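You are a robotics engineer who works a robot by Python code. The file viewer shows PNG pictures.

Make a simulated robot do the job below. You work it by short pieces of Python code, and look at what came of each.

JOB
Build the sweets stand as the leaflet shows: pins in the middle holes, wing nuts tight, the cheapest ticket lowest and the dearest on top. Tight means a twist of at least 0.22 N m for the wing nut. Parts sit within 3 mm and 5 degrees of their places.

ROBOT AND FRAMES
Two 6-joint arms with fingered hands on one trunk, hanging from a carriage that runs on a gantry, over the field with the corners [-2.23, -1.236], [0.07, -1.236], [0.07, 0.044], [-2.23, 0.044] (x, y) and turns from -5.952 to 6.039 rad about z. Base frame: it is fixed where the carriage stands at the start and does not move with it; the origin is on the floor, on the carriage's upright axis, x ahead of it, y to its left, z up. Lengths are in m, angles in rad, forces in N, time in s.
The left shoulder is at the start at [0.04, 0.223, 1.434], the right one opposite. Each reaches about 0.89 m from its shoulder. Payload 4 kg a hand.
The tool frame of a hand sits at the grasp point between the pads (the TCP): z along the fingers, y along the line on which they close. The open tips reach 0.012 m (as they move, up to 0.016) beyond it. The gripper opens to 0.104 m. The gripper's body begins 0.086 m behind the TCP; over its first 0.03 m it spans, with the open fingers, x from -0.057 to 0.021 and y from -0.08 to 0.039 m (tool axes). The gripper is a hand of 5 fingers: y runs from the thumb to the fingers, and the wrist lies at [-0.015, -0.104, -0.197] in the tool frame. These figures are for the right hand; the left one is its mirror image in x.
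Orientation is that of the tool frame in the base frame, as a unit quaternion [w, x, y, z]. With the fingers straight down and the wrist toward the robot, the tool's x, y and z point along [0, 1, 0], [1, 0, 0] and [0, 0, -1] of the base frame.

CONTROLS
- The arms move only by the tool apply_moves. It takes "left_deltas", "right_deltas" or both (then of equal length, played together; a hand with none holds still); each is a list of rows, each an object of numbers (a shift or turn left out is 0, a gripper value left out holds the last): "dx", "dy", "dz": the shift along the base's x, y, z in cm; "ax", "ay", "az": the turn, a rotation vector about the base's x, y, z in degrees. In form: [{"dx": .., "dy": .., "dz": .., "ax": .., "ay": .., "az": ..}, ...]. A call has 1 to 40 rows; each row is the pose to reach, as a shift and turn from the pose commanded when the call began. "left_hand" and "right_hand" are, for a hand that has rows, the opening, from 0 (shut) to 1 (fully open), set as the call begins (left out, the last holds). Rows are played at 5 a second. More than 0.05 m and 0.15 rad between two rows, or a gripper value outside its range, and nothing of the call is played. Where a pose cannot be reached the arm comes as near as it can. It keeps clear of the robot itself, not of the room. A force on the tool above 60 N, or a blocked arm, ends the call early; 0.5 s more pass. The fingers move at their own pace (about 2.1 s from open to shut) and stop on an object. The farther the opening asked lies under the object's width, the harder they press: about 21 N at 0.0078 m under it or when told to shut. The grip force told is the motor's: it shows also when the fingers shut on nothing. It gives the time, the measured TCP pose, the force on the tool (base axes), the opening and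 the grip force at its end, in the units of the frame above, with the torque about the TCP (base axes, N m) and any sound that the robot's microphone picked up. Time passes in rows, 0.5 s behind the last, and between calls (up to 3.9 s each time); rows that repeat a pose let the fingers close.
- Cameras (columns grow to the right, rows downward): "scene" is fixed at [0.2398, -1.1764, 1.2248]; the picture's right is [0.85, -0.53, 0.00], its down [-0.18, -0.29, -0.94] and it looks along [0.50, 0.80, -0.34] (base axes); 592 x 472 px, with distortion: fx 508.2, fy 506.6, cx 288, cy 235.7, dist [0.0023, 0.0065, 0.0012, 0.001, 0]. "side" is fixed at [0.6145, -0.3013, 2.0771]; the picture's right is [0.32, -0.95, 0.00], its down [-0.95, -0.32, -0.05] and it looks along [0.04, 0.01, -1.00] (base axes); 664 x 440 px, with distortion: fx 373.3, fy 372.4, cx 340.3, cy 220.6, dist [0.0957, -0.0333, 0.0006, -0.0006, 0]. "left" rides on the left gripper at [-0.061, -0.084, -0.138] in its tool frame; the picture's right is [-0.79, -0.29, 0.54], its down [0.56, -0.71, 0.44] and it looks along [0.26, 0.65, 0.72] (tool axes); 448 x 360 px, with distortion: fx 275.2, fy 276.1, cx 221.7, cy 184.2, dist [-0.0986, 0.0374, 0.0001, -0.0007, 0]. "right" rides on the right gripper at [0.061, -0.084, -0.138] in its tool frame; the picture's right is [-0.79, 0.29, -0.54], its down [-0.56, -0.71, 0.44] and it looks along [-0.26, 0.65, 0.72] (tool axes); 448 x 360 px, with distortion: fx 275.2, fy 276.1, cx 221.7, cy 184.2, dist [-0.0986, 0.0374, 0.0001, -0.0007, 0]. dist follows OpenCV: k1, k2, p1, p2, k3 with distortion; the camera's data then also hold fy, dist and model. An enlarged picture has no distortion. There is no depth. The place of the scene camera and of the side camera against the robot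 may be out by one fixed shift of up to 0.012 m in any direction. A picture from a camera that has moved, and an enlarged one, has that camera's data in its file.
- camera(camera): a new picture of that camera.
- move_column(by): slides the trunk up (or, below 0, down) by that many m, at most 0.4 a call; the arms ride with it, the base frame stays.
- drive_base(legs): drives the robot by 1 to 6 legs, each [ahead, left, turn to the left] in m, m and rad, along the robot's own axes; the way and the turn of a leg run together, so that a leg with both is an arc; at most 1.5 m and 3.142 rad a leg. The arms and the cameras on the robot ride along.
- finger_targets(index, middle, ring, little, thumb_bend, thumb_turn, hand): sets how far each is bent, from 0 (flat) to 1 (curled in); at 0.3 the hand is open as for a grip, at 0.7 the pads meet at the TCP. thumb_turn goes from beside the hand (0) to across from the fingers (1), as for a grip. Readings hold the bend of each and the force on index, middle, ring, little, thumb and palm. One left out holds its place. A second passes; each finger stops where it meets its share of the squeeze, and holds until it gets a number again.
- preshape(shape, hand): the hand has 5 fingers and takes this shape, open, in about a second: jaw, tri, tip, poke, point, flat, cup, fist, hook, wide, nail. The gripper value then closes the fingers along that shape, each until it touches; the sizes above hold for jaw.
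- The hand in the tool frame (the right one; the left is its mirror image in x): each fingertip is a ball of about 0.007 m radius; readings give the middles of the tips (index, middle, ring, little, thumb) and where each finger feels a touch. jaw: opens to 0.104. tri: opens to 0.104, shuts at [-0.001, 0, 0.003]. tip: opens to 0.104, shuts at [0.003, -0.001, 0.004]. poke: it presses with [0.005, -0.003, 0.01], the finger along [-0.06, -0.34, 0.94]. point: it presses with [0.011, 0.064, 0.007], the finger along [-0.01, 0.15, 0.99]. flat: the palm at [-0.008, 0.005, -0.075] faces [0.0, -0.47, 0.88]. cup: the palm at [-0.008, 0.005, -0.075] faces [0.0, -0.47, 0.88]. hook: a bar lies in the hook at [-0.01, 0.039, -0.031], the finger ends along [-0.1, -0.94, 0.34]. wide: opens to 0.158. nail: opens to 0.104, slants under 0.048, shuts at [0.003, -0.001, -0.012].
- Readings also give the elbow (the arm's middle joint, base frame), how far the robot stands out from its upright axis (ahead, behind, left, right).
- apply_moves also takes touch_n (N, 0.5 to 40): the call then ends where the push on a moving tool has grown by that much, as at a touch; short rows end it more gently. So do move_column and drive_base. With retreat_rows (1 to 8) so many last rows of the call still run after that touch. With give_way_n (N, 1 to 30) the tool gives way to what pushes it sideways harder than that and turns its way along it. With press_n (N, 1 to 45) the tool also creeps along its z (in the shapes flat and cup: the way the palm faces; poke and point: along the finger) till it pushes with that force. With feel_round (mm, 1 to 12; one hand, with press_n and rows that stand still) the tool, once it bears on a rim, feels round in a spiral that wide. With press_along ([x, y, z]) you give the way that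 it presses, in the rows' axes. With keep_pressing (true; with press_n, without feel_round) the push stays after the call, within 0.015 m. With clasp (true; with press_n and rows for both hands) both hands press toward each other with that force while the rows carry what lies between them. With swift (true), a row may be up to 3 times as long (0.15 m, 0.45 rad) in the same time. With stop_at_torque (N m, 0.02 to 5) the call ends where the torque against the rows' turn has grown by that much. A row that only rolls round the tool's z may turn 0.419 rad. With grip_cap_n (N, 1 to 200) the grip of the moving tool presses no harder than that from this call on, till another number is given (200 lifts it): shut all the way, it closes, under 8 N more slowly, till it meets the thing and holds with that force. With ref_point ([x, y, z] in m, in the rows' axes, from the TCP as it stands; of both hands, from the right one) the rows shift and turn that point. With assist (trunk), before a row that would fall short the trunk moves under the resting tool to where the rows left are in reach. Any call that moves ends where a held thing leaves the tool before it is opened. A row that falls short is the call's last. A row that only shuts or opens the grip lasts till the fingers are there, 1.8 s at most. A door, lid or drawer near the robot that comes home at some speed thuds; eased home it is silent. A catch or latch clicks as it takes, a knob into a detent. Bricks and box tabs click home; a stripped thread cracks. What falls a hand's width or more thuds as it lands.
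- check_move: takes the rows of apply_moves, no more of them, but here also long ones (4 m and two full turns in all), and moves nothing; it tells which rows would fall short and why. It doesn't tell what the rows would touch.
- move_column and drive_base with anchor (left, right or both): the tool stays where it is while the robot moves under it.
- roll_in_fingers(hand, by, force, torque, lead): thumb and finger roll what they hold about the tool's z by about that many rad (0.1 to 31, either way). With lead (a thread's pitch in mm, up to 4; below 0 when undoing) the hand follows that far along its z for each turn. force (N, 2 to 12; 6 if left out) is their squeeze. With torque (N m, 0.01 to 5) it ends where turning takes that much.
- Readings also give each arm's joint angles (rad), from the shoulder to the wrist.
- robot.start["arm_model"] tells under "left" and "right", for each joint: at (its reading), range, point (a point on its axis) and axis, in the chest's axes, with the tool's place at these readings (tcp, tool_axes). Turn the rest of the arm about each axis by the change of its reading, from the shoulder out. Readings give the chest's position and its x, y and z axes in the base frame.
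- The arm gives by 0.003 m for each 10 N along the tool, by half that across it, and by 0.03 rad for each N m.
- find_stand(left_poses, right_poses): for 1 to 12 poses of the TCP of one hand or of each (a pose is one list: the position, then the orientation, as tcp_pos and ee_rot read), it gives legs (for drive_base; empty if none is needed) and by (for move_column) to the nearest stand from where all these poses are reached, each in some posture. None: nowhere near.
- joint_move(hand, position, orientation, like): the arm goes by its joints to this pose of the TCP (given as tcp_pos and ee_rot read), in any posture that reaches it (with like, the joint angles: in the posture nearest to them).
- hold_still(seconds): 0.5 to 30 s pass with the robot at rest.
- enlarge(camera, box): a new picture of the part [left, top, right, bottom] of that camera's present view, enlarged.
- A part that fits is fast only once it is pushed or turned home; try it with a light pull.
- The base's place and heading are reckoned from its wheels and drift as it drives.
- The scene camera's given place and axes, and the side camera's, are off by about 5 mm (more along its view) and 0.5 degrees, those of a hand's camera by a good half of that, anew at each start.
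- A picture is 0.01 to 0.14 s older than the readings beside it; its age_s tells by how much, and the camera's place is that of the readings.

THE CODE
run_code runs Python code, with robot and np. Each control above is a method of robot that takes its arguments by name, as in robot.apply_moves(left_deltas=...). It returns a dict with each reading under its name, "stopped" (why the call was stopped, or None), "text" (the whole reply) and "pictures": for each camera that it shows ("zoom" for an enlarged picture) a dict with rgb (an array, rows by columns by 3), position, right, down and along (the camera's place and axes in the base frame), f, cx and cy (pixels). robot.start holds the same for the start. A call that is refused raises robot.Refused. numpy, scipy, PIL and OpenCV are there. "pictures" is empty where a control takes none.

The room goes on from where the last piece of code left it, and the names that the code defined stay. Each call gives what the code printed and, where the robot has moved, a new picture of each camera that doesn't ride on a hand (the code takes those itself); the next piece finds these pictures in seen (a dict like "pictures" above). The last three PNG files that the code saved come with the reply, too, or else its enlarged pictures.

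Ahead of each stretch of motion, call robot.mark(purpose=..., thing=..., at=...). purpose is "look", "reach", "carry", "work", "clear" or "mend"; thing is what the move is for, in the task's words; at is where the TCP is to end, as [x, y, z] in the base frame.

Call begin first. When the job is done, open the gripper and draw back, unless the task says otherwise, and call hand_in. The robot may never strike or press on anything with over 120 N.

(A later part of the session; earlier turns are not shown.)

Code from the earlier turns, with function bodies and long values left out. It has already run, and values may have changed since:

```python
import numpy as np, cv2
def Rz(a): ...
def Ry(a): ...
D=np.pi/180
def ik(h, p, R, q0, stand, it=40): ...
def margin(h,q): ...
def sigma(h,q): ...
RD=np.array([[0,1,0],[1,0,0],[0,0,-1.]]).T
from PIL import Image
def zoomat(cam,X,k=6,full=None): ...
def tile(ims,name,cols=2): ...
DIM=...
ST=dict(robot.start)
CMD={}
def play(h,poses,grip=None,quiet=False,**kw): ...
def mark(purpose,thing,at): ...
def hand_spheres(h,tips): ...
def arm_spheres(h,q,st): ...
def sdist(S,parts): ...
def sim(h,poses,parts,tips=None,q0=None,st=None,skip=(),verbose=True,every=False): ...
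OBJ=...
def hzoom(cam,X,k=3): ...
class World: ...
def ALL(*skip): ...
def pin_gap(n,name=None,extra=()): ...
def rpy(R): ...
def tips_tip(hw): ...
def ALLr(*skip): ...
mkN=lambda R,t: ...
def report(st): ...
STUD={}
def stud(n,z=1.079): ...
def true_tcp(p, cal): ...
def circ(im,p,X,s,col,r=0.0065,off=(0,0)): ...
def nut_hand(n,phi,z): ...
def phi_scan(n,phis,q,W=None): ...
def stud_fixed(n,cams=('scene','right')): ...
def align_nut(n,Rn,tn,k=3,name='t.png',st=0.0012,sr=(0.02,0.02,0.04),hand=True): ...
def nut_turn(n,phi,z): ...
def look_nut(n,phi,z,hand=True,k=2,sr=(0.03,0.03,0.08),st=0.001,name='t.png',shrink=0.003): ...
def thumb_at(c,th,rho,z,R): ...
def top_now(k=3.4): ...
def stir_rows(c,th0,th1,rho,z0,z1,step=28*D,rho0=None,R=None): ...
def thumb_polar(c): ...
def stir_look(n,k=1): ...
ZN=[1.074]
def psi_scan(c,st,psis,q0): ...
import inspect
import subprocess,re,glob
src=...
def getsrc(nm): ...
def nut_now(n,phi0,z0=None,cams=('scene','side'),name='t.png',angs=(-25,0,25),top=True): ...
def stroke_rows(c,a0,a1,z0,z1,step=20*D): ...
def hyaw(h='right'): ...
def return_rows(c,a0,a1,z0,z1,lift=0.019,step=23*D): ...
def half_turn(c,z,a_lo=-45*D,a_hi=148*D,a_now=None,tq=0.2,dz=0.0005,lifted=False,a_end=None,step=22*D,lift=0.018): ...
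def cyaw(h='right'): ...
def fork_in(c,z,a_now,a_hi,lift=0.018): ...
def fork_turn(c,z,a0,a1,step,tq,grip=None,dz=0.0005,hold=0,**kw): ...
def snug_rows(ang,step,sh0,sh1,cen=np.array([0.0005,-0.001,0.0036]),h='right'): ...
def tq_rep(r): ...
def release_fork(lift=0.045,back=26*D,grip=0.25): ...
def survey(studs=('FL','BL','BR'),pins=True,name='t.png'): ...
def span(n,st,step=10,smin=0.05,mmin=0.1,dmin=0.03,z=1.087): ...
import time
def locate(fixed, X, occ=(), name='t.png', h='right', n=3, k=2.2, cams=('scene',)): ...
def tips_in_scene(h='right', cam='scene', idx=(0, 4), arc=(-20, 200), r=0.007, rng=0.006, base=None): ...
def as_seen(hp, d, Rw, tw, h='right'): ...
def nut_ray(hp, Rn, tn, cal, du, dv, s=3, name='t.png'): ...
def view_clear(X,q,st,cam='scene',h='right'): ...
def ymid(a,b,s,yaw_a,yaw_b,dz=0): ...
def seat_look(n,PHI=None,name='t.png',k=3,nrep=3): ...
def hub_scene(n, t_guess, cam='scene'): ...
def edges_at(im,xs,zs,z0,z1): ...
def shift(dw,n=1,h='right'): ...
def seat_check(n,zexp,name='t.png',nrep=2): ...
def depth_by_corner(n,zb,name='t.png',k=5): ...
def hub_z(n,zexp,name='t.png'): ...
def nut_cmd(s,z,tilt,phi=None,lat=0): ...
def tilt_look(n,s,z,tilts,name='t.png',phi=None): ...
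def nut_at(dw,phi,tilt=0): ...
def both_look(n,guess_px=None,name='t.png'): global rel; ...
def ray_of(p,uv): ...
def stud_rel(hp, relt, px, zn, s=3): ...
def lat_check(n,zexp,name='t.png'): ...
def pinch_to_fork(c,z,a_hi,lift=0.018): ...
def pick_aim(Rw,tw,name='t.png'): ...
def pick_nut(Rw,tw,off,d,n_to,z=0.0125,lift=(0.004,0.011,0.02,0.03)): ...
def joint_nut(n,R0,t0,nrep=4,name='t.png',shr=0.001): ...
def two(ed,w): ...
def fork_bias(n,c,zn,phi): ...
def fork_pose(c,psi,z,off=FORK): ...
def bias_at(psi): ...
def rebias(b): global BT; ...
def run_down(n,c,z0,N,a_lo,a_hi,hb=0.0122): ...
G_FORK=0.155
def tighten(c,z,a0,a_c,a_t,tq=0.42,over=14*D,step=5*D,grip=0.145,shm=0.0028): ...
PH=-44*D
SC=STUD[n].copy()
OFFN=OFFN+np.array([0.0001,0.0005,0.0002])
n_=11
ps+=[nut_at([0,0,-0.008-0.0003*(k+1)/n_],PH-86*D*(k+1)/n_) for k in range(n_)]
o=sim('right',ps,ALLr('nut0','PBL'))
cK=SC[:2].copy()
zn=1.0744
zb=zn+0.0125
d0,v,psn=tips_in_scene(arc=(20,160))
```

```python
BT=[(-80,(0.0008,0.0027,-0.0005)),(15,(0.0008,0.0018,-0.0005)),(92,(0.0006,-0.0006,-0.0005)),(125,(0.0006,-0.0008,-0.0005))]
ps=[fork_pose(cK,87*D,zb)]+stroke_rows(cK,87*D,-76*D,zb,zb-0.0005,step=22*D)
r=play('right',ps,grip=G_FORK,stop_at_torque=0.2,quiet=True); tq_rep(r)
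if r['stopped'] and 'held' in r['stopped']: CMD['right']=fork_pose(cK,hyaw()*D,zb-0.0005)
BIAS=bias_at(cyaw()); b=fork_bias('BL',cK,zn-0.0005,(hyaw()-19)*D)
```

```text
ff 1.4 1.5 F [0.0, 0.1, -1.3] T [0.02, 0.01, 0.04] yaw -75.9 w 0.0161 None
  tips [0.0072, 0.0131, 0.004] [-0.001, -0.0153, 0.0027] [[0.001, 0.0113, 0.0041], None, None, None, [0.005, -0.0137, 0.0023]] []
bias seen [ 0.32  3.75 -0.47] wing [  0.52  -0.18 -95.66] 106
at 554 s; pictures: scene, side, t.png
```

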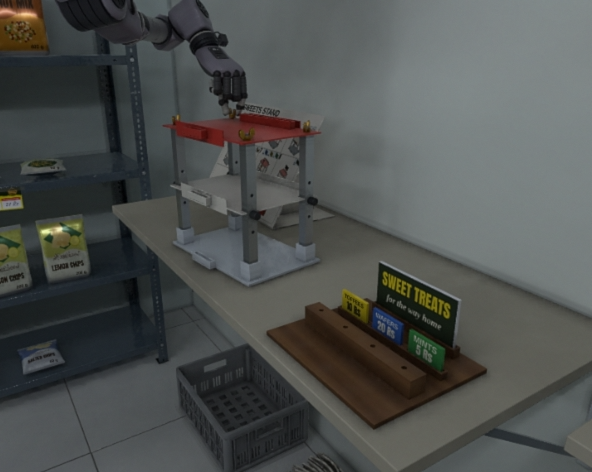

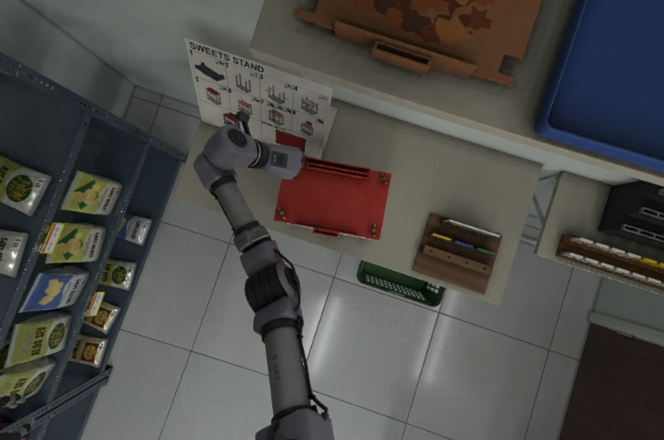

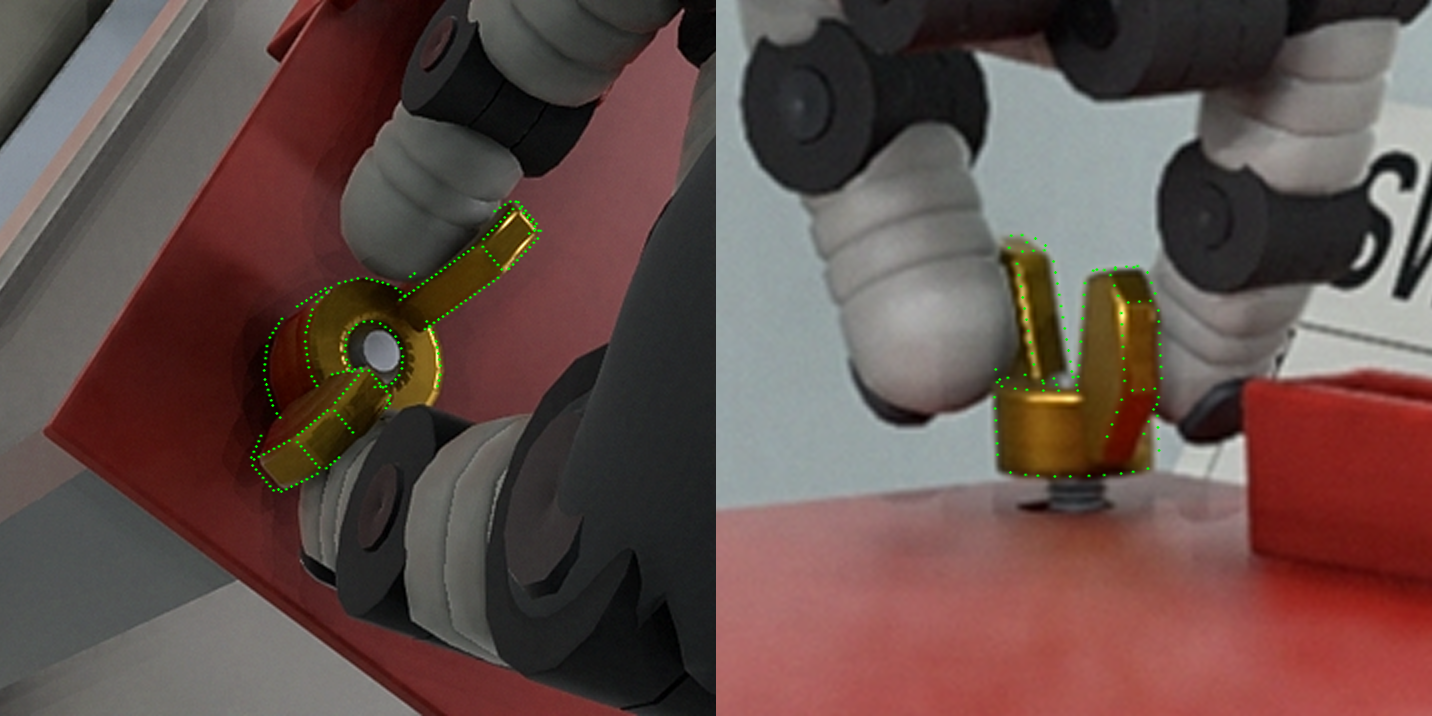

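```python
BT[0]=(-80,(0.0006,0.0031,-0.0005))
r,ok,k=run_down('BL',cK,1.0739,6,-76*D,116*D,hb=0.012); print(k,ok)
if ok:
    r,ok=half_turn(cK,1.0709+0.012,a_lo=-76*D,a_hi=116*D,a_now=cyaw(),a_end=-85*D,step=15*D,tq=0.3)
Rr,tr=top_now(); BIAS=bias_at(cyaw())
b=fork_bias('BL',cK,1.0704,(hyaw()-10)*D); print(BIAS*1000,ST['right_fingertips'][0],ST['right_fingertips'][4])
```

```text
in: ff 0.0 0.0 F [-0.4, -0.4, -0.1] None
end: ff 0.9 2.0 F [-1.8, -1.0, 0.8] T [0.0, 0.0, 0.06] yaw -76.0 None
in: ff 0.0 0.1 F [0.3, -0.8, -0.3] None
end: ff 1.5 1.4 F [-1.4, 0.3, 0.1] T [-0.01, 0.0, 0.05] yaw -76.1 None
in: ff 0.0 0.0 F [1.2, -0.4, 0.6] None
end: ff 1.4 2.3 F [-0.8, -1.0, 0.9] T [0.0, -0.02, 0.03] yaw -76.1 None
in: ff 0.1 0.0 F [-0.5, 0.1, 0.6] None
end: ff 0.8 2.0 F [-1.3, 0.7, -0.4] T [0.01, -0.02, 0.01] yaw -76.0 None
in: ff 0.1 0.0 F [0.8, -0.9, -0.4] None
end: ff 0.9 1.8 F [-1.4, 0.9, -0.9] T [-0.05, -0.03, 0.03] yaw -75.9 None
in: ff 0.0 0.2 F [0.0, -0.5, -0.2] None
end: ff 0.5 2.5 F [-1.8, -0.2, 0.3] T [0.0, 0.0, 0.06] yaw -75.9 None
5 True
in: ff 0.1 0.0 F [-1.1, 0.5, -0.2] None
end: ff 4.2 4.7 F [-1.1, 0.4, 2.9] T [0.05, 0.0, 0.13] yaw -84.8 None
shelf off (base frame) mm [-0.6177  0.2653] z 1.0683 rpy [ 0.    0.04 -0.13]
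bias seen [ 1.    2.88 -0.47] wing [  0.46  -0.25 -95.55] 99
[ 0.6  3.1 -0.5] [0.0075, 0.0136, 0.0037] [-0.0038, -0.0147, 0.0032]
at 593 s; pictures: scene, side, t.png
```

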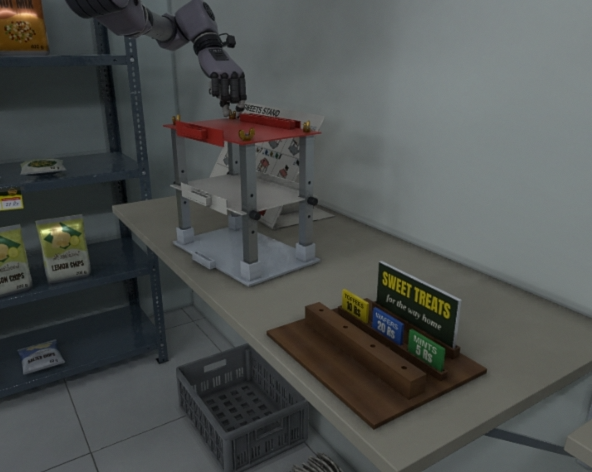

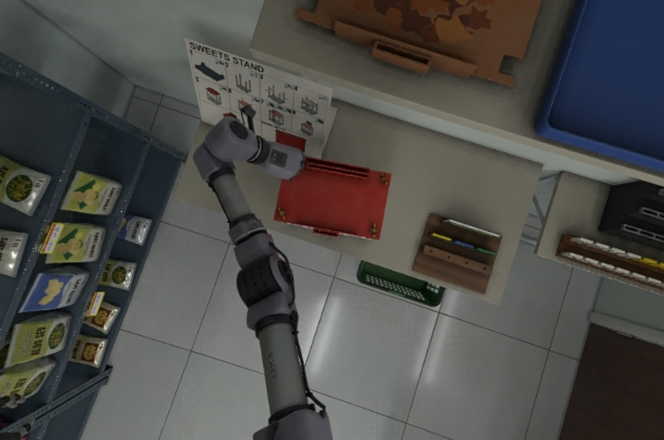

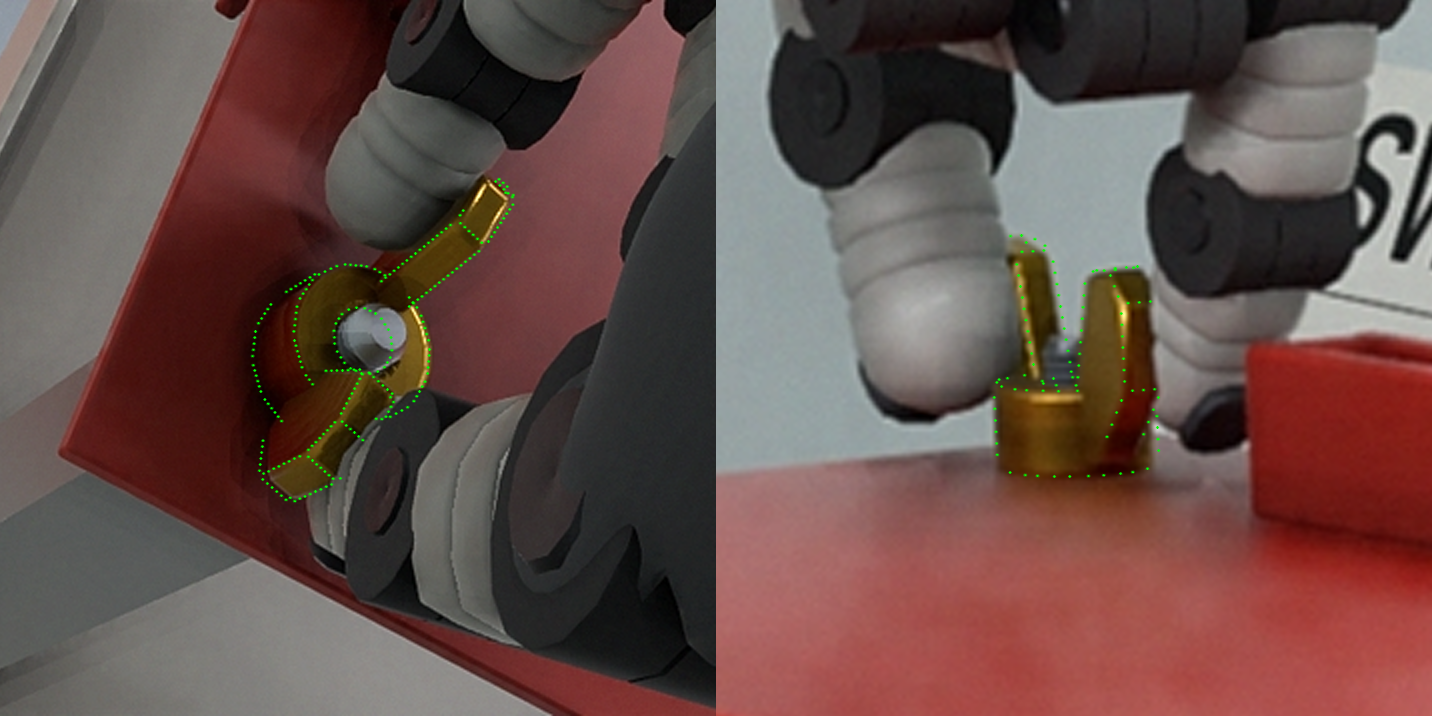

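```python
zb=1.0703+0.0122
r=fork_in(cK,zb,cyaw(),116*D)
ff=ST['right_finger forces']
if not r['stopped'] and max(ff[0],ff[4])<2.5:
    r=tighten(cK,zb,116*D,103*D,48*D,tq=0.44)
    hp=hzoom('right',np.r_[cK,1.08],3); Image.fromarray(np.clip(hp['rgb']*1.8,0,255).astype(np.uint8)).resize((896,720)).save('t2.png')
    Rr,tr=top_now()
```

```text
in: ff 0.0 0.0 F [0.2, -0.3, 0.1] T [-0.02, -0.01, 0.0] None
ff 8.8 11.3 F [1.8, -1.5, 0.3] T [0.04, 0.05, 0.34] yaw 36.4 w 0.0135 stopped in row 15 (right hand): the torque grew by the amount asked; the commanded pose is now the measured one
  tips [0.0071, 0.014, 0.0053] [-0.0083, -0.0159, 0.0017] [[0.002, 0.0153, 0.0032], None, None, None, [-0.0031, -0.0178, -0.0028]] []
shelf off (base frame) mm [-0.8917  0.376 ] z 1.0682 rpy [-0.    0.05 -0.16]
at 602 s; pictures: scene, side, t2.png
```

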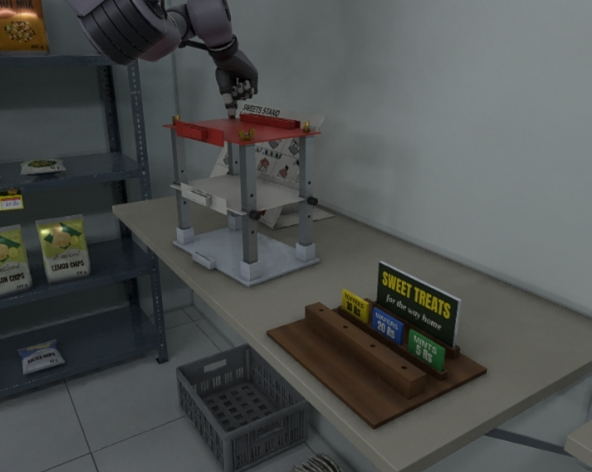

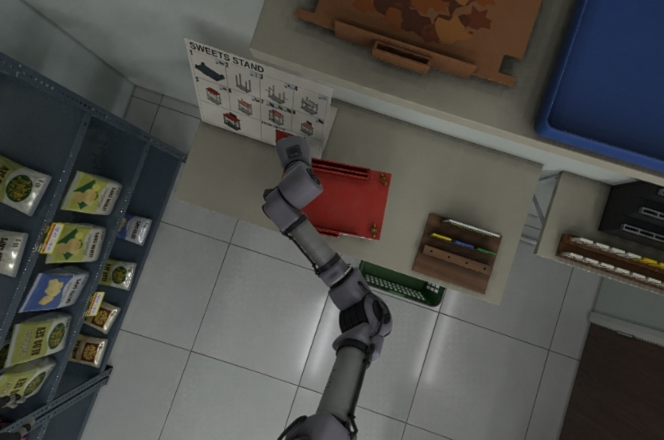

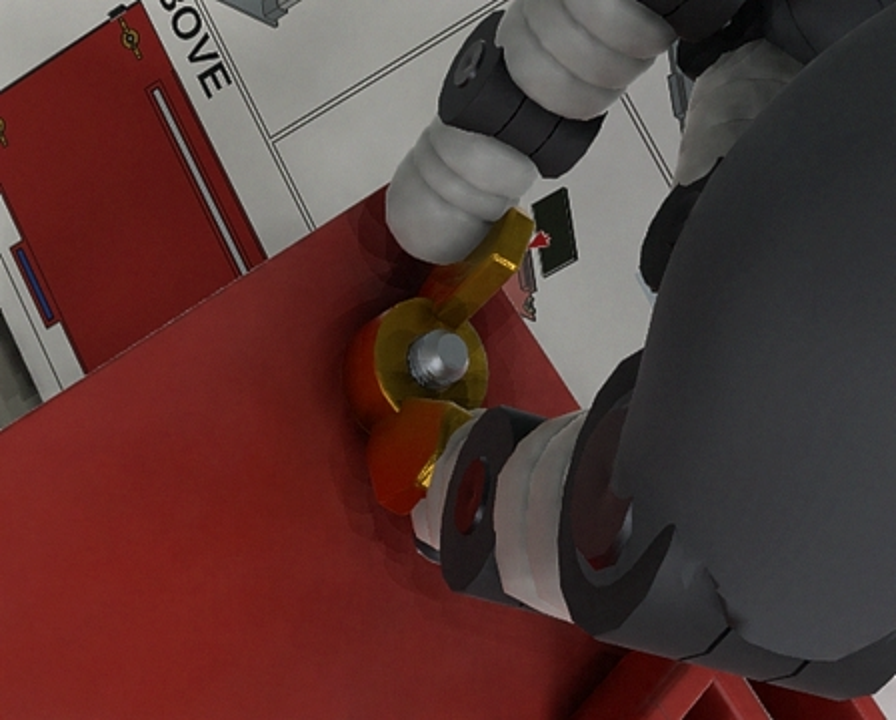

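```python
r=release_fork(grip=0.2)
Rn,tn=nut_now('BL',42*D,z0=1.0702,cams=('scene',),angs=(-10,10),name='t2.png'); OBJ['nut0']=mkN(Rn,tn)
Rb,tb=survey(studs=(),pins=False)
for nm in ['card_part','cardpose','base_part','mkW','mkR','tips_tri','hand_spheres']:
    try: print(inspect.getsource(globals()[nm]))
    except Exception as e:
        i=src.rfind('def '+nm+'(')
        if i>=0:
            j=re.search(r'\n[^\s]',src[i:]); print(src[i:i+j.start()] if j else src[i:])
for k in ('base','white','red'): print(k,OBJ[k].t.round(4),rpy(OBJ[k].R)); print(np.round(OBJ[k].B,4).reshape(-1,6))
for k in ('tY','tB','tGr','sign'): print(k,OBJ[k].t.round(4),rpy(OBJ[k].R),np.round(OBJ[k].B,4).reshape(-1,6))
```

```text
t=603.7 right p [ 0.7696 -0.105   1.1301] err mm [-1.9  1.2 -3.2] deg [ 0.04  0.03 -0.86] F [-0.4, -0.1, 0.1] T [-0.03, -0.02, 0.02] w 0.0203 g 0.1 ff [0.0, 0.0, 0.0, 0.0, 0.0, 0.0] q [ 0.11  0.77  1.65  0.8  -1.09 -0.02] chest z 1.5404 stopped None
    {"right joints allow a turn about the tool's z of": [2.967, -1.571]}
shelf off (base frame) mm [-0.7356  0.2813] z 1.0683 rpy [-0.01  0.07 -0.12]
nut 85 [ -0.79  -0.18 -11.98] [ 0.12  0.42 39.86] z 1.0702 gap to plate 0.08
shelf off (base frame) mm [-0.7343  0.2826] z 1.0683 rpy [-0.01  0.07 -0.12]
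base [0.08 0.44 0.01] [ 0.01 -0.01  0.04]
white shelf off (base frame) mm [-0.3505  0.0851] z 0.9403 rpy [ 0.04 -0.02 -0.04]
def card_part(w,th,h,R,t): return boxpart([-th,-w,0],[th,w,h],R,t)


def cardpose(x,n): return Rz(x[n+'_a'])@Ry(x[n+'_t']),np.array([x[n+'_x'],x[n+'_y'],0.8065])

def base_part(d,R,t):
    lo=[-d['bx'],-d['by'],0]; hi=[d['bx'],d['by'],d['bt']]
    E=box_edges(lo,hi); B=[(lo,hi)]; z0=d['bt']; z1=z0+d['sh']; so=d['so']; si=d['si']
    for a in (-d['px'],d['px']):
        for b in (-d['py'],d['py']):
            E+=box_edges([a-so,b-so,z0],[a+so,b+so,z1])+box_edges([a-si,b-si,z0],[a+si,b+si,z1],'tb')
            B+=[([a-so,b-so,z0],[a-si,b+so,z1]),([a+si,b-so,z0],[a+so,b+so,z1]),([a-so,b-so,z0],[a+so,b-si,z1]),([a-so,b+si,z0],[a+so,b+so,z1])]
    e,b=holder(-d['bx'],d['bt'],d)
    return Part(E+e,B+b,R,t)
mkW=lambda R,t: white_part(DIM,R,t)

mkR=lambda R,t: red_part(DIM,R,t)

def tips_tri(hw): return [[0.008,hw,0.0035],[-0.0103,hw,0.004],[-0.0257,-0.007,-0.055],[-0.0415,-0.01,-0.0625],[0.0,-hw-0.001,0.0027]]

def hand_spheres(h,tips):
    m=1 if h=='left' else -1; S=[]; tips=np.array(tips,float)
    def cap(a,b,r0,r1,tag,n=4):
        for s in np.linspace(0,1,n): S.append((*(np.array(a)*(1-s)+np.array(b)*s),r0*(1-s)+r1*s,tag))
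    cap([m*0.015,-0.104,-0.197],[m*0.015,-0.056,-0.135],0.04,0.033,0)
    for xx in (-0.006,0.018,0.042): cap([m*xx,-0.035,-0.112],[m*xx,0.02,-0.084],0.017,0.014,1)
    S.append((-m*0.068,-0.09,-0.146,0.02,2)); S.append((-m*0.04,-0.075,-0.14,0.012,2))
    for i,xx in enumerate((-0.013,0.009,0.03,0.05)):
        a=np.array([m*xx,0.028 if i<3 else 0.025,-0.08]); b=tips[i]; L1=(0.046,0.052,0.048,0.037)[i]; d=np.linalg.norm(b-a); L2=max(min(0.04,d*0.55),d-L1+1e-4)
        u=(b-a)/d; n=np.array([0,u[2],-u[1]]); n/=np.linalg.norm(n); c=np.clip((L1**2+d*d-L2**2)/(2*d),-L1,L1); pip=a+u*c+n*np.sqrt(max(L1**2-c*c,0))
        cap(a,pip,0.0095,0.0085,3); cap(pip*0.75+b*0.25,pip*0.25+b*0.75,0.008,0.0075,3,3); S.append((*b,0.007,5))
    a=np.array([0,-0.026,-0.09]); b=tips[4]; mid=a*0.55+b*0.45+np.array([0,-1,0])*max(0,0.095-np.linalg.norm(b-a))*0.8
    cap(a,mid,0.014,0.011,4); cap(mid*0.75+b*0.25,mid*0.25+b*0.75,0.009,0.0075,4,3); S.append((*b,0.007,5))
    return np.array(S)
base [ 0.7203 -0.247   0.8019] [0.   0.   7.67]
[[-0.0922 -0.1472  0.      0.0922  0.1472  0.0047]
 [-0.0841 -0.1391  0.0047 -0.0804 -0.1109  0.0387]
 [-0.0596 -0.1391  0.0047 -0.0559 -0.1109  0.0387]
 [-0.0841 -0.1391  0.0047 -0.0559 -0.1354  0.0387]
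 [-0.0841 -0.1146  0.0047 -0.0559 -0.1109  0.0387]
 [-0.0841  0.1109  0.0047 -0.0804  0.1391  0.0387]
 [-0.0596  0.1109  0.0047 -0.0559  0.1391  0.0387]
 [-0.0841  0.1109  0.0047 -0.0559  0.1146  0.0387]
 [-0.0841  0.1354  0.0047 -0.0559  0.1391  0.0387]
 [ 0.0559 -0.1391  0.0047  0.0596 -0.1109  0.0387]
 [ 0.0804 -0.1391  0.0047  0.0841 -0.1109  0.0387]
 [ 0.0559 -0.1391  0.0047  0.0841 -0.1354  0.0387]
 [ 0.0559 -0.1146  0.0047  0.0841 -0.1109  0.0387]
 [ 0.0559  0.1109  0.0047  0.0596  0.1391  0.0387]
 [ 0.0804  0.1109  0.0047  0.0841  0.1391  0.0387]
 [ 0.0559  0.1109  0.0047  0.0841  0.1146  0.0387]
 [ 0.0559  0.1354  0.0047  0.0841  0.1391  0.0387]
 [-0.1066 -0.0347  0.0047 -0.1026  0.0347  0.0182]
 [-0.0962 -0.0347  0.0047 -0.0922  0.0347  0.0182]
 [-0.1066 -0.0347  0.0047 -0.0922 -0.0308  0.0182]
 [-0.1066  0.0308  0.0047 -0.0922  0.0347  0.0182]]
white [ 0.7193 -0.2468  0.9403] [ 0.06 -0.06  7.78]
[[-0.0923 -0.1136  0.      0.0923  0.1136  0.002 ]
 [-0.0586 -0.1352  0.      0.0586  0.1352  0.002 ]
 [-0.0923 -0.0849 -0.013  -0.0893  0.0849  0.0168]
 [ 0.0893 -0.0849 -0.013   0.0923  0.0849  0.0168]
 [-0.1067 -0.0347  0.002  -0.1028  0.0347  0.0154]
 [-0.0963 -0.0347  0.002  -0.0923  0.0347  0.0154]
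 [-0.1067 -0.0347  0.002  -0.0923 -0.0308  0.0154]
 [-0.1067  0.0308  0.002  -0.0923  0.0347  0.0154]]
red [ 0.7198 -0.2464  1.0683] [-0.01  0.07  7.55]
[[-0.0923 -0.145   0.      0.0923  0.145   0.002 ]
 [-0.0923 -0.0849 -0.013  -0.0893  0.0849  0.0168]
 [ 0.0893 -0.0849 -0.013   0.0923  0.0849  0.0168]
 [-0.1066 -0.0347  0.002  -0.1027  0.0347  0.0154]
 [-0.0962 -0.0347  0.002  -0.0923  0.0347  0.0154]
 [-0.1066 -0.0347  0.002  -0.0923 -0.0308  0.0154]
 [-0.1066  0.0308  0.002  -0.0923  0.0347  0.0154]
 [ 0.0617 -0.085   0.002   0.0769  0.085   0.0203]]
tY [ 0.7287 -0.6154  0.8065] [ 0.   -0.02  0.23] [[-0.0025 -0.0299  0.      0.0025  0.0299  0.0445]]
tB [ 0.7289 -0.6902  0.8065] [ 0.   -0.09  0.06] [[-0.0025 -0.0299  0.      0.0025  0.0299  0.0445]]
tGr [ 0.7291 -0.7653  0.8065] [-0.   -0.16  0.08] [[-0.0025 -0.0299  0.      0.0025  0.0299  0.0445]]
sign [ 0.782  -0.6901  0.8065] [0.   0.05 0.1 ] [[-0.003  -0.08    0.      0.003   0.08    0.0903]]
at 604 s; pictures: scene, side, t2.png
```

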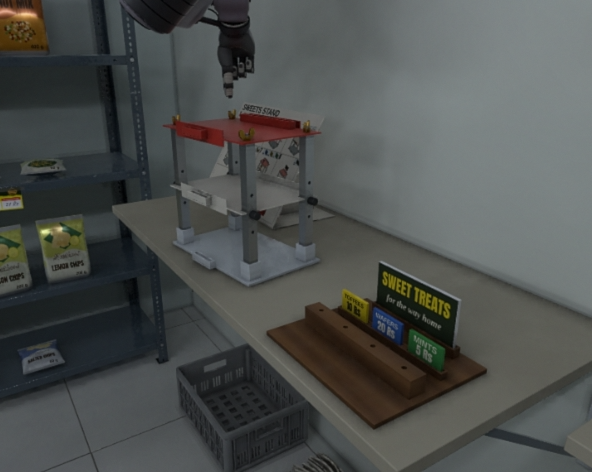

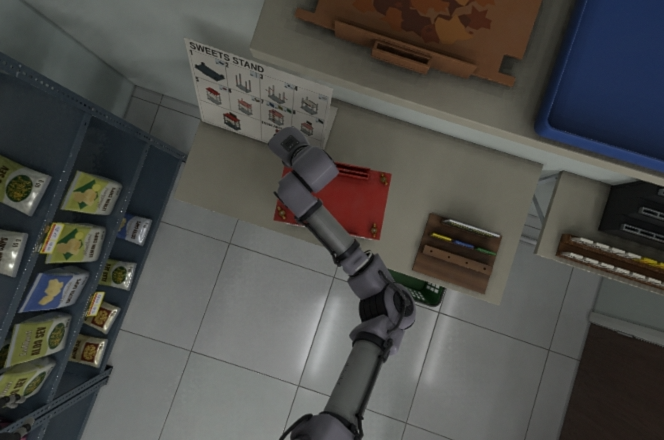

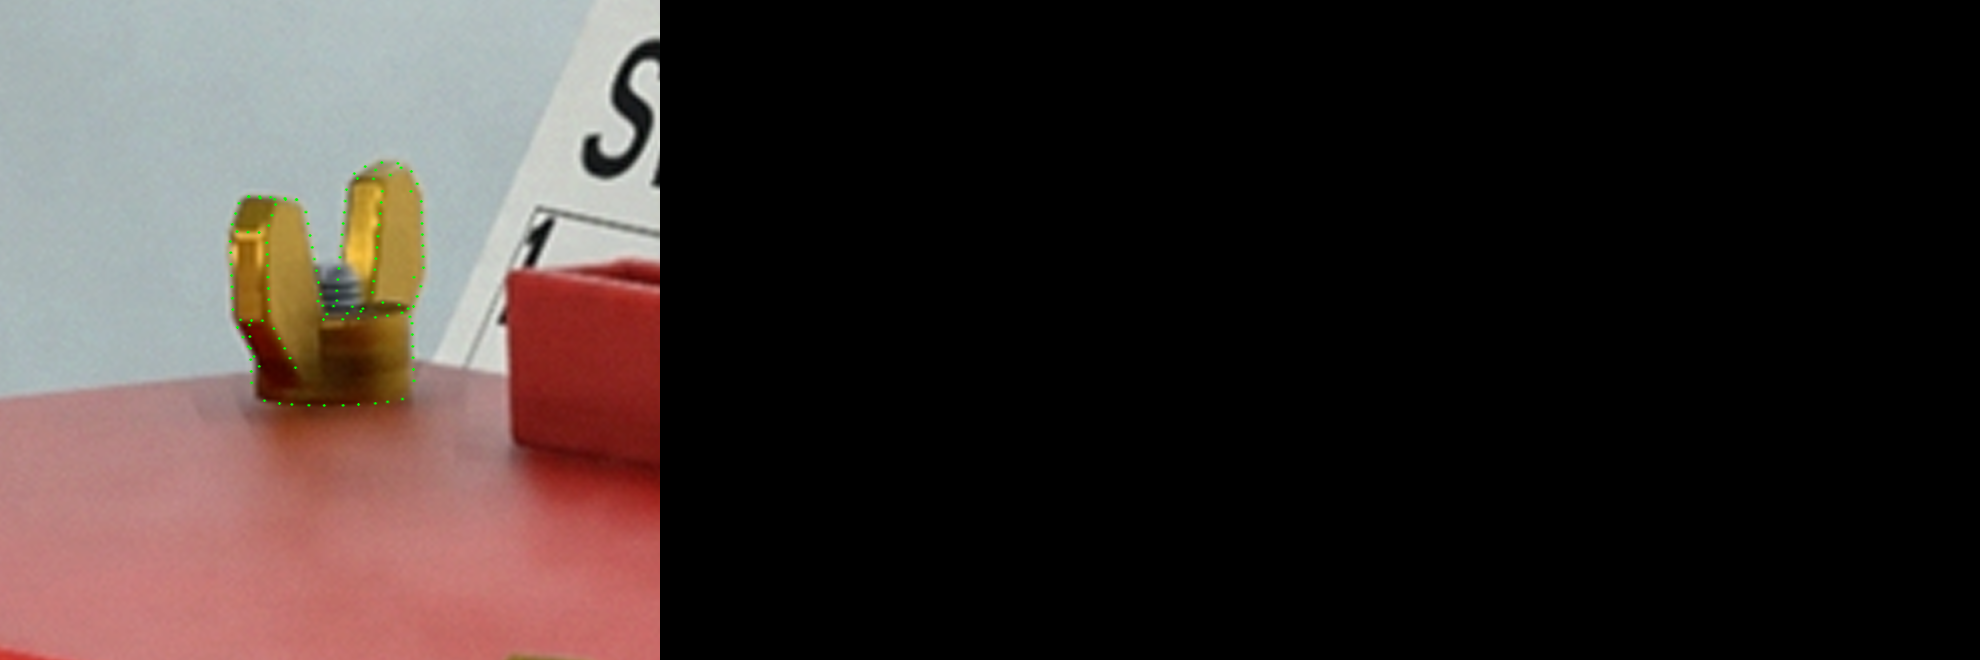

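```python
def zim(cam,X,k,size=(660,526),gain=1.9):
    p=zoomat(cam,np.array(X),k); return cv2.resize(np.clip(p['rgb']*gain,0,255).astype(np.uint8),size,interpolation=cv2.INTER_CUBIC)
def hold_c(k,z=0.0):
    P=OBJ[k]; return P.t+P.R@np.array([-0.0994,0,z])
tile([zim('scene',[0.73,-0.69,0.83],4),zim('scene',hold_c('base',0.012),6),zim('scene',hold_c('white',0.01),6),zim('scene',hold_c('red',0.01),6),zim('side',[0.73,-0.69,0.83],5),zim('side',hold_c('red'),6)],'t.png',cols=3)
ims=[]
for n in ('FR','BR','FL','BL'): ims+=pin_gap(n)
tile(ims,'t2.png',cols=4)
```

```text
FR gap mm -0.31 x,z -0.08 -0.45
BR gap mm 1.13 x,z -0.03 -0.37
FL gap mm -0.30 x,z 0.07 -0.25
BL gap mm -1.50 x,z 0.02 -0.35
at 604 s; pictures: t.png, t2.png
```

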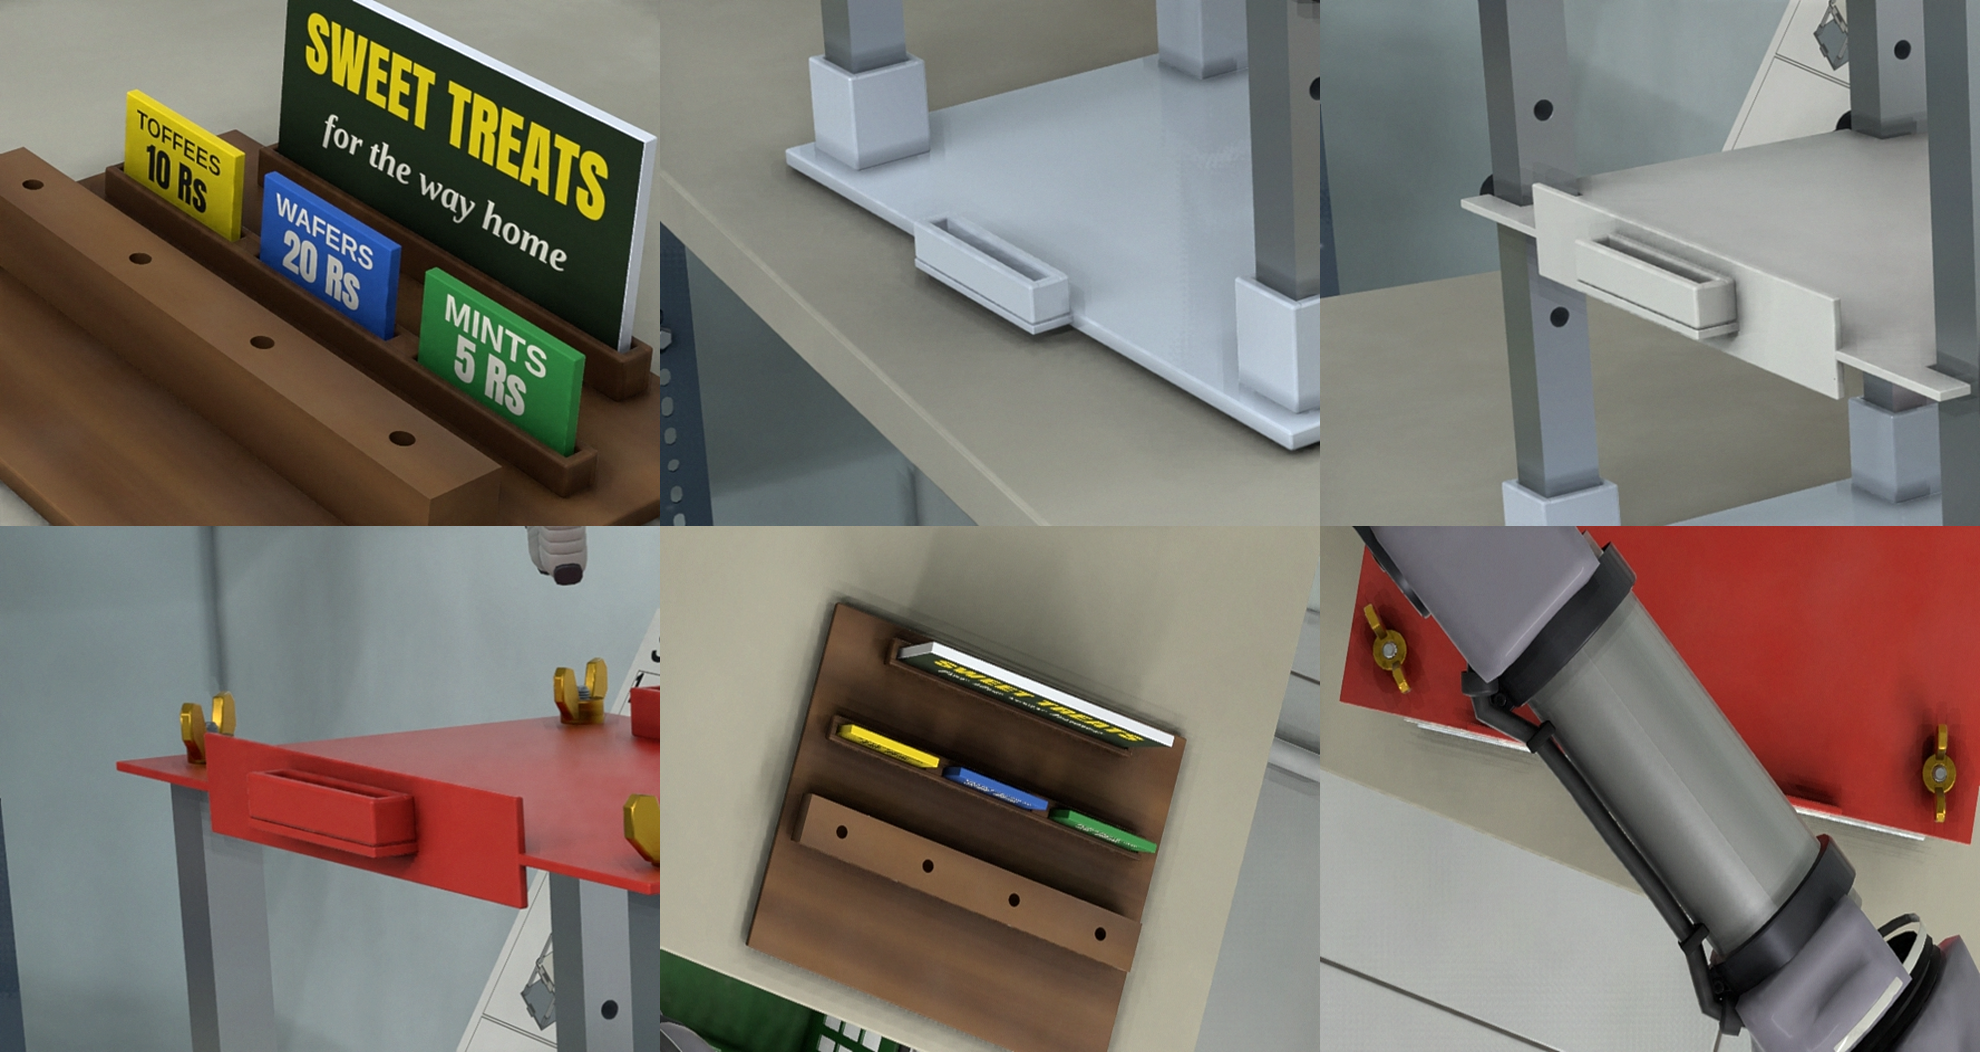

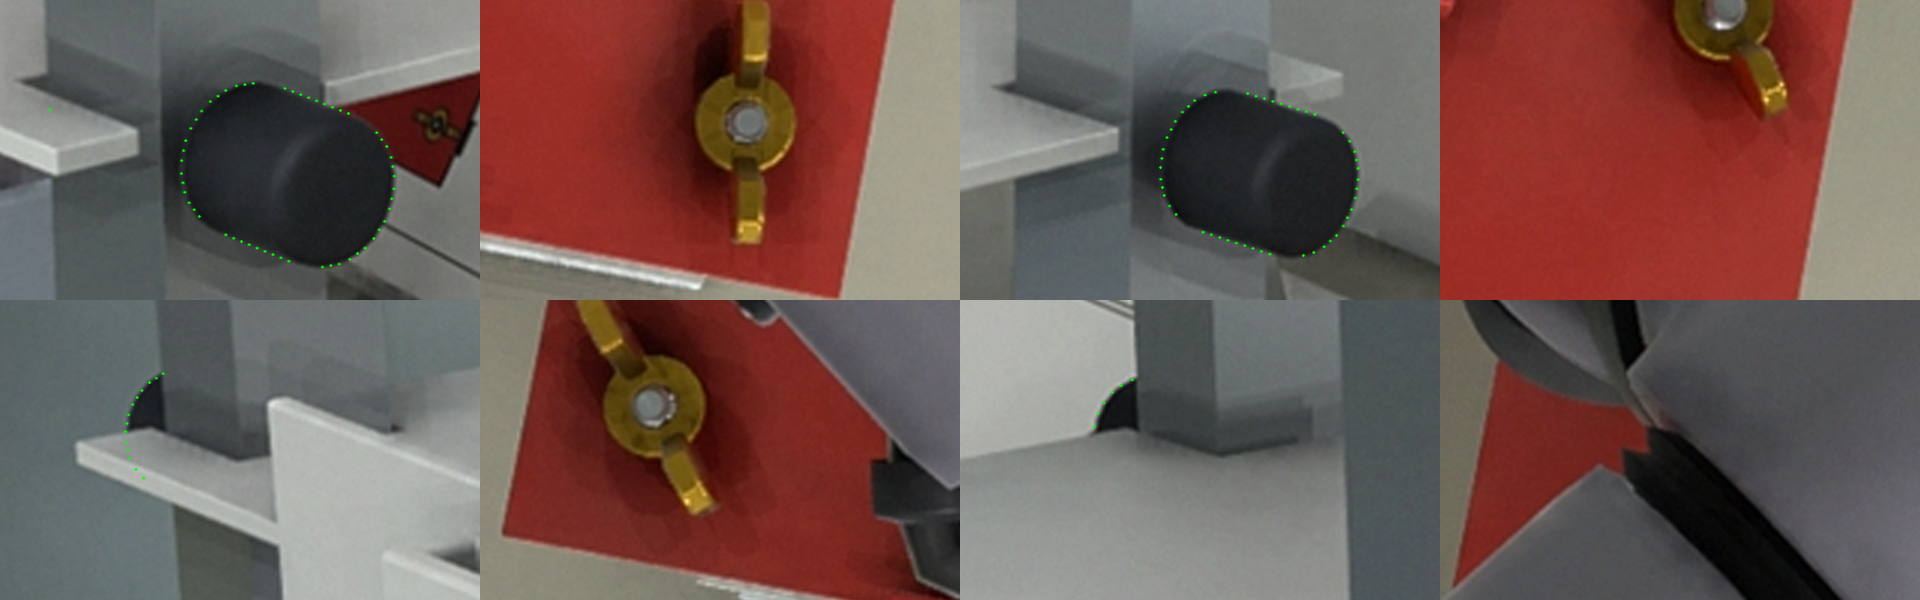

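```python
def top_grasp(Rc,tc,zg=0.0355,yaw=-28*D,pitch=4*D):
    R=Rc@Ry(-pitch)@Rz(yaw)@RD; return tc+Rc@np.array([0,0,zg])-R@np.array([0.003,-0.001,0.0035]),R
TS=np.array([[0.0092,0.0363,0.004],[0.0,-0.0373,0.003]])
def side_grasp(Rc,tc,pitch=60*D,sg=1,zg=0.0345):
    # sg=1: fingers at the right edge, index side up
    z=np.array([np.cos(pitch),0,-np.sin(pitch)]); y=np.array([0,-sg,0.]); x=np.cross(y,z); R=np.stack([x,y,z],1)
    d=TS[0]-TS[1]; R=R@Rz(np.arctan2(d[0],d[1]))
    R=Rc@R; return tc+Rc@np.array([0,0,zg])-R@TS.mean(0),R
def slot(k):
    P=OBJ[k]; return Rz(np.arctan2(P.R[1,0],P.R[0,0])),P.t+P.R@np.array([-0.0994,0,0.0047 if k=='base' else 0.002])
def sign_slot():
    P=OBJ['red']; return Rz(np.arctan2(P.R[1,0],P.R[0,0])),P.t+P.R@np.array([DIM['sx'],0,0.002])
g=side_grasp(np.eye(3),np.zeros(3)); print((TS@g[1].T+g[0]).round(4))
tps=tips_tip(0.0445); tps[0][0]=0.0098
def hclear(pz,tips,*skip):
    S=hand_spheres('right',tips).copy(); S[:,:3]=S[:,:3]@pz[1].T+pz[0]; return sdist(S,ALL(*skip))
for sg,pitches in ((1,(50,55,60,65,70)),(-1,(25,30,35,40,45))):
    for pt_ in pitches:
        out=[]
        for k,dst in (('tY','white'),('tGr','base')):
            out.append(hclear(side_grasp(OBJ[k].R,OBJ[k].t,pt_*D,sg),tps,k,'tB'))
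            Rs,ts=slot(dst); out.append(min((hclear(side_grasp(Rs,ts+[0,0,h],pt_*D,sg),tps) for h in (0,0.01,0.02)),key=lambda a:a[0]))
        print(sg,pt_,out)
print(hclear(top_grasp(OBJ['tB'].R,OBJ['tB'].t),tips_tip(0.015),'tB'),hclear(top_grasp(*slot('red')),tips_tip(0.015)))
```

```text
[[ 0.0002 -0.0371  0.0341]
 [-0.0003  0.0371  0.0349]]
1 50 [(0.0063, 'rack', 'finger'), (0.0138, 'white', 'tip'), (0.0061, 'rack', 'finger'), (0.0163, 'base', 'tip')]
1 55 [(0.0124, 'rack', 'finger'), (0.0139, 'white', 'tip'), (0.0122, 'rack', 'finger'), (0.0163, 'base', 'tip')]
1 60 [(0.0138, 'rack', 'tip'), (0.0139, 'white', 'tip'), (0.0152, 'rack', 'tip'), (0.0129, 'red', 'camera')]
1 65 [(0.0138, 'rack', 'tip'), (0.0122, 'red', 'finger'), (0.0152, 'rack', 'tip'), (0.0077, 'red', 'camera')]
1 70 [(0.0139, 'rack', 'tip'), (0.0062, 'red', 'finger'), (0.0151, 'rack', 'tip'), (0.0064, 'white', 'finger')]
-1 25 [(0.0134, 'rack', 'tip'), (0.0128, 'red', 'finger'), (0.0137, 'rack', 'finger'), (0.0152, 'white', 'finger')]
-1 30 [(0.0135, 'rack', 'tip'), (0.0066, 'red', 'finger'), (0.0144, 'rack', 'tip'), (0.0095, 'white', 'finger')]
-1 35 [(0.0136, 'rack', 'tip'), (0.0005, 'red', 'finger'), (0.0143, 'rack', 'tip'), (0.0047, 'white', 'finger')]
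-1 40 [(0.0137, 'rack', 'tip'), (-0.0049, 'red', 'finger'), (0.0143, 'rack', 'tip'), (-0.0022, 'white', 'finger')]
-1 45 [(0.0138, 'rack', 'tip'), (-0.0077, 'red', 'finger'), (0.0143, 'rack', 'tip'), (-0.0083, 'white', 'finger')]
(0.015, 'sign', 'finger') (0.0158, 'red', 'tip')
at 604 s; pictures: none, as the robot has not moved
```

```python
def sign_grasp(Rc,tc,zg=0.078,pitch=0):
    R=Rc@Ry(-pitch)@RD; return tc+Rc@np.array([0,0,zg])-R@np.array([-0.001,-0.0005,0.0035]),R
def up(pz,h): return pz[0]+[0,0,h],pz[1]
def poses_for(sg,pt_):
    return {'Bp':top_grasp(OBJ['tB'].R,OBJ['tB'].t),'Bs':top_grasp(*slot('red')),
     'Yp':side_grasp(OBJ['tY'].R,OBJ['tY'].t,pt_*D,sg),'Ys':side_grasp(*slot('white'),pt_*D,sg),
     'Gp':side_grasp(OBJ['tGr'].R,OBJ['tGr'].t,pt_*D,sg),'Gs':side_grasp(*slot('base'),pt_*D,sg),
     'Sp':sign_grasp(OBJ['sign'].R,OBJ['sign'].t),'Ss':sign_grasp(*sign_slot())}
WA=World(ALL('tB','tY','tGr','sign'))
sd3=[np.array(s,float) for s in ([0.4,0.3,1.4,0,-1.4,0.8],[0.2,0.3,1.3,-0.5,-1.4,2.0],[0.2,0.5,1.3,0.5,-1.0,-0.8],[0.3,0.2,1.4,-1.2,-1.2,1.8])]
def best_q(pz,st):
    best=(-1,None)
    for s in sd3:
        q,e=ik('right',*pz,s,st,30)
        if e>1e-3 or q[4]>0: continue
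        v=min(sigma('right',q),margin('right',q)/3,WA.dist(arm_spheres('right',q,st))[0]*2)
        if v>best[0]: best=(v,q)
    return best
t0=time.time(); TAB={}
ZS=(1.25,1.32,1.39,1.46,1.53)
for sg,pt_ in ((1,57),(-1,25)):
    PZ=poses_for(sg,pt_)
    for y in (-0.8,-0.7,-0.6,-0.5,-0.4):
        for yaw in (0.2,0.5,0.8,1.1):
            for k,pz in PZ.items():
                if sg==-1 and k[0] in 'BS': TAB[(sg,y,yaw,k)]=TAB[(1,y,yaw,k)]; continue
                TAB[(sg,y,yaw,k)]=[best_q(pz,(0.066,y,yaw,z))[0] for z in ZS]
print(time.time()-t0)
rows=[]
for sg in (1,-1):
    for y in (-0.8,-0.7,-0.6,-0.5,-0.4):
        for yaw in (0.2,0.5,0.8,1.1):
            M=np.array([TAB[(sg,y,yaw,k)] for k in PZ]); rows.append((M.max(1).min(),M.min(0).max(),sg,y,yaw,M))
rows.sort(key=lambda a:-a[0])
for a in rows[:6]: print(round(a[0],3),round(a[1],3),a[2:5]); print((a[5].T*1000).round().astype(int))
```

```text
52.22743797302246
0.054 0.025 (-1, -0.6, 1.1)
[[-1000 -1000 -1000    92 -1000    39 -1000    72]
 [-1000     0    67    68 -1000    25 -1000    98]
 [   83    38    63    37    71    36 -1000   104]
 [  110    80    64    25    54    54    74   101]
 [   83   103 -1000    37 -1000 -1000    62    92]]
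0.05 -1.0 (-1, -0.4, 0.8)
[[-1000 -1000 -1000    44 -1000    87 -1000    21]
 [-1000    19    61    98    54    41 -1000    55]
 [   81    50    66    85 -1000 -1000    33    99]
 [   82    55 -1000    39 -1000 -1000    50   125]
 [   44    64 -1000 -1000 -1000 -1000    34   125]]
0.04 -1.0 (-1, -0.5, 1.1)
[[-1000 -1000 -1000    70 -1000    36 -1000     2]
 [-1000 -1000    13    68 -1000    25 -1000    34]
 [   38 -1000    71    34    60    38 -1000    78]
 [   94    48    62    26 -1000    55    40   107]
 [   67   102 -1000    39 -1000    12    32   114]]
0.04 0.034 (-1, -0.7, 1.1)
[[   10    13    51    61 -1000    35 -1000    26]
 [   72    42    46    54    52    30 -1000    40]
 [  107    77    50    34    68    42    76    40]
 [  112    80    58    31    65 -1000   102    22]
 [   82    76     2    43 -1000 -1000    80 -1000]]
0.028 0.005 (1, -0.4, 0.8)
[[-1000 -1000    32     8 -1000    35 -1000    21]
 [-1000    19    68    26 -1000    47 -1000    55]
 [   81    50    70    35     5    58    33    99]
 [   82    55    51    47    28 -1000    50   125]
 [   44    64 -1000    59 -1000 -1000    34   125]]
0.026 -1.0 (-1, -0.5, 0.8)
[[-1000     7    47 -1000 -1000    42 -1000    82]
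 [   63     4    52    21    60    25 -1000   111]
 [  108     7    58    42    63 -1000    73   112]
 [   99    15 -1000    23 -1000 -1000    78   108]
 [   63    26 -1000 -1000 -1000 -1000    57    97]]
at 604 s; pictures: none, as the robot has not moved
```

```python
sd4=[np.array(s,float) for s in ([0.2,0.5,1.3,0.5,-1.0,-0.8],[0.0,0.8,1.4,1.5,-0.8,-1.0],[0.0,0.5,1.4,-1.0,0.8,1.0])]
def all_q(pz,st,seeds):
    out=[]
    for s in seeds:
        q,e=ik('right',*pz,s,st,30)
        if e>1e-3 or any(np.abs(q-o[1]).max()<0.05 for o in out): continue
        out.append((min(sigma('right',q),margin('right',q)/3,WA.dist(arm_spheres('right',q,st))[0]*2),q))
    return sorted(out,key=lambda a:-a[0])
PZ=poses_for(-1,26)
for s_ in [(0.066,-0.4,0.8,1.36),(0.066,-0.4,0.8,1.29),(0.066,-0.6,1.1,1.33)]:
    print(s_)
    for k in ('Yp','Ys','Gp','Gs'): print('  ',k,[(round(float(v),3),q.round(2).tolist()) for v,q in all_q(PZ[k],s_,sd3+sd4)])
```

```text
(0.066, -0.4, 0.8, 1.36)
   Yp [(0.063, [-0.68, 0.99, 1.19, -2.43, -0.63, 2.36]), (0.029, [-0.74, 0.84, 1.53, 1.05, 0.48, -1.33])]
   Ys [(0.106, [-0.27, -0.05, 2.11, 0.01, -0.56, -1.26])]
   Gp [(0.05, [-0.68, 1.0, 0.74, -2.66, -1.0, 2.71]), (0.037, [-0.73, 0.83, 0.99, 0.54, 0.88, -0.71])]
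   Gs [(0.023, [-0.25, -0.03, 1.66, 0.04, -0.12, -1.26]), (0.014, [-0.25, 0.0, 1.52, -0.63, 0.01, -0.57]), (0.0, [-0.25, 0.31, 1.59, -2.86, 0.06, 1.97])]
(0.066, -0.4, 0.8, 1.29)
   Yp [(0.04, [-1.03, 1.28, 1.39, -1.87, -0.79, 2.11])]
   Ys [(0.072, [-0.2, -0.07, 2.3, 0.0, -0.81, -1.27])]
   Gp [(0.01, [-1.12, 1.24, 1.01, -2.13, -1.05, 2.53])]
   Gs [(0.065, [-0.28, -0.04, 1.91, 0.02, -0.34, -1.25])]
(0.066, -0.6, 1.1, 1.33)
   Yp [(0.064, [-0.83, 0.91, 1.48, -1.64, -0.65, 1.62])]
   Ys [(0.067, [0.0, -0.09, 1.86, -0.53, -0.63, -0.75])]
   Gp [(0.0, [-1.15, 1.03, 1.3, -1.79, -0.94, 2.07])]
   Gs [(0.025, [-0.03, 0.06, 1.33, -1.4, -0.27, 0.34])]
at 604 s; pictures: none, as the robot has not moved
```

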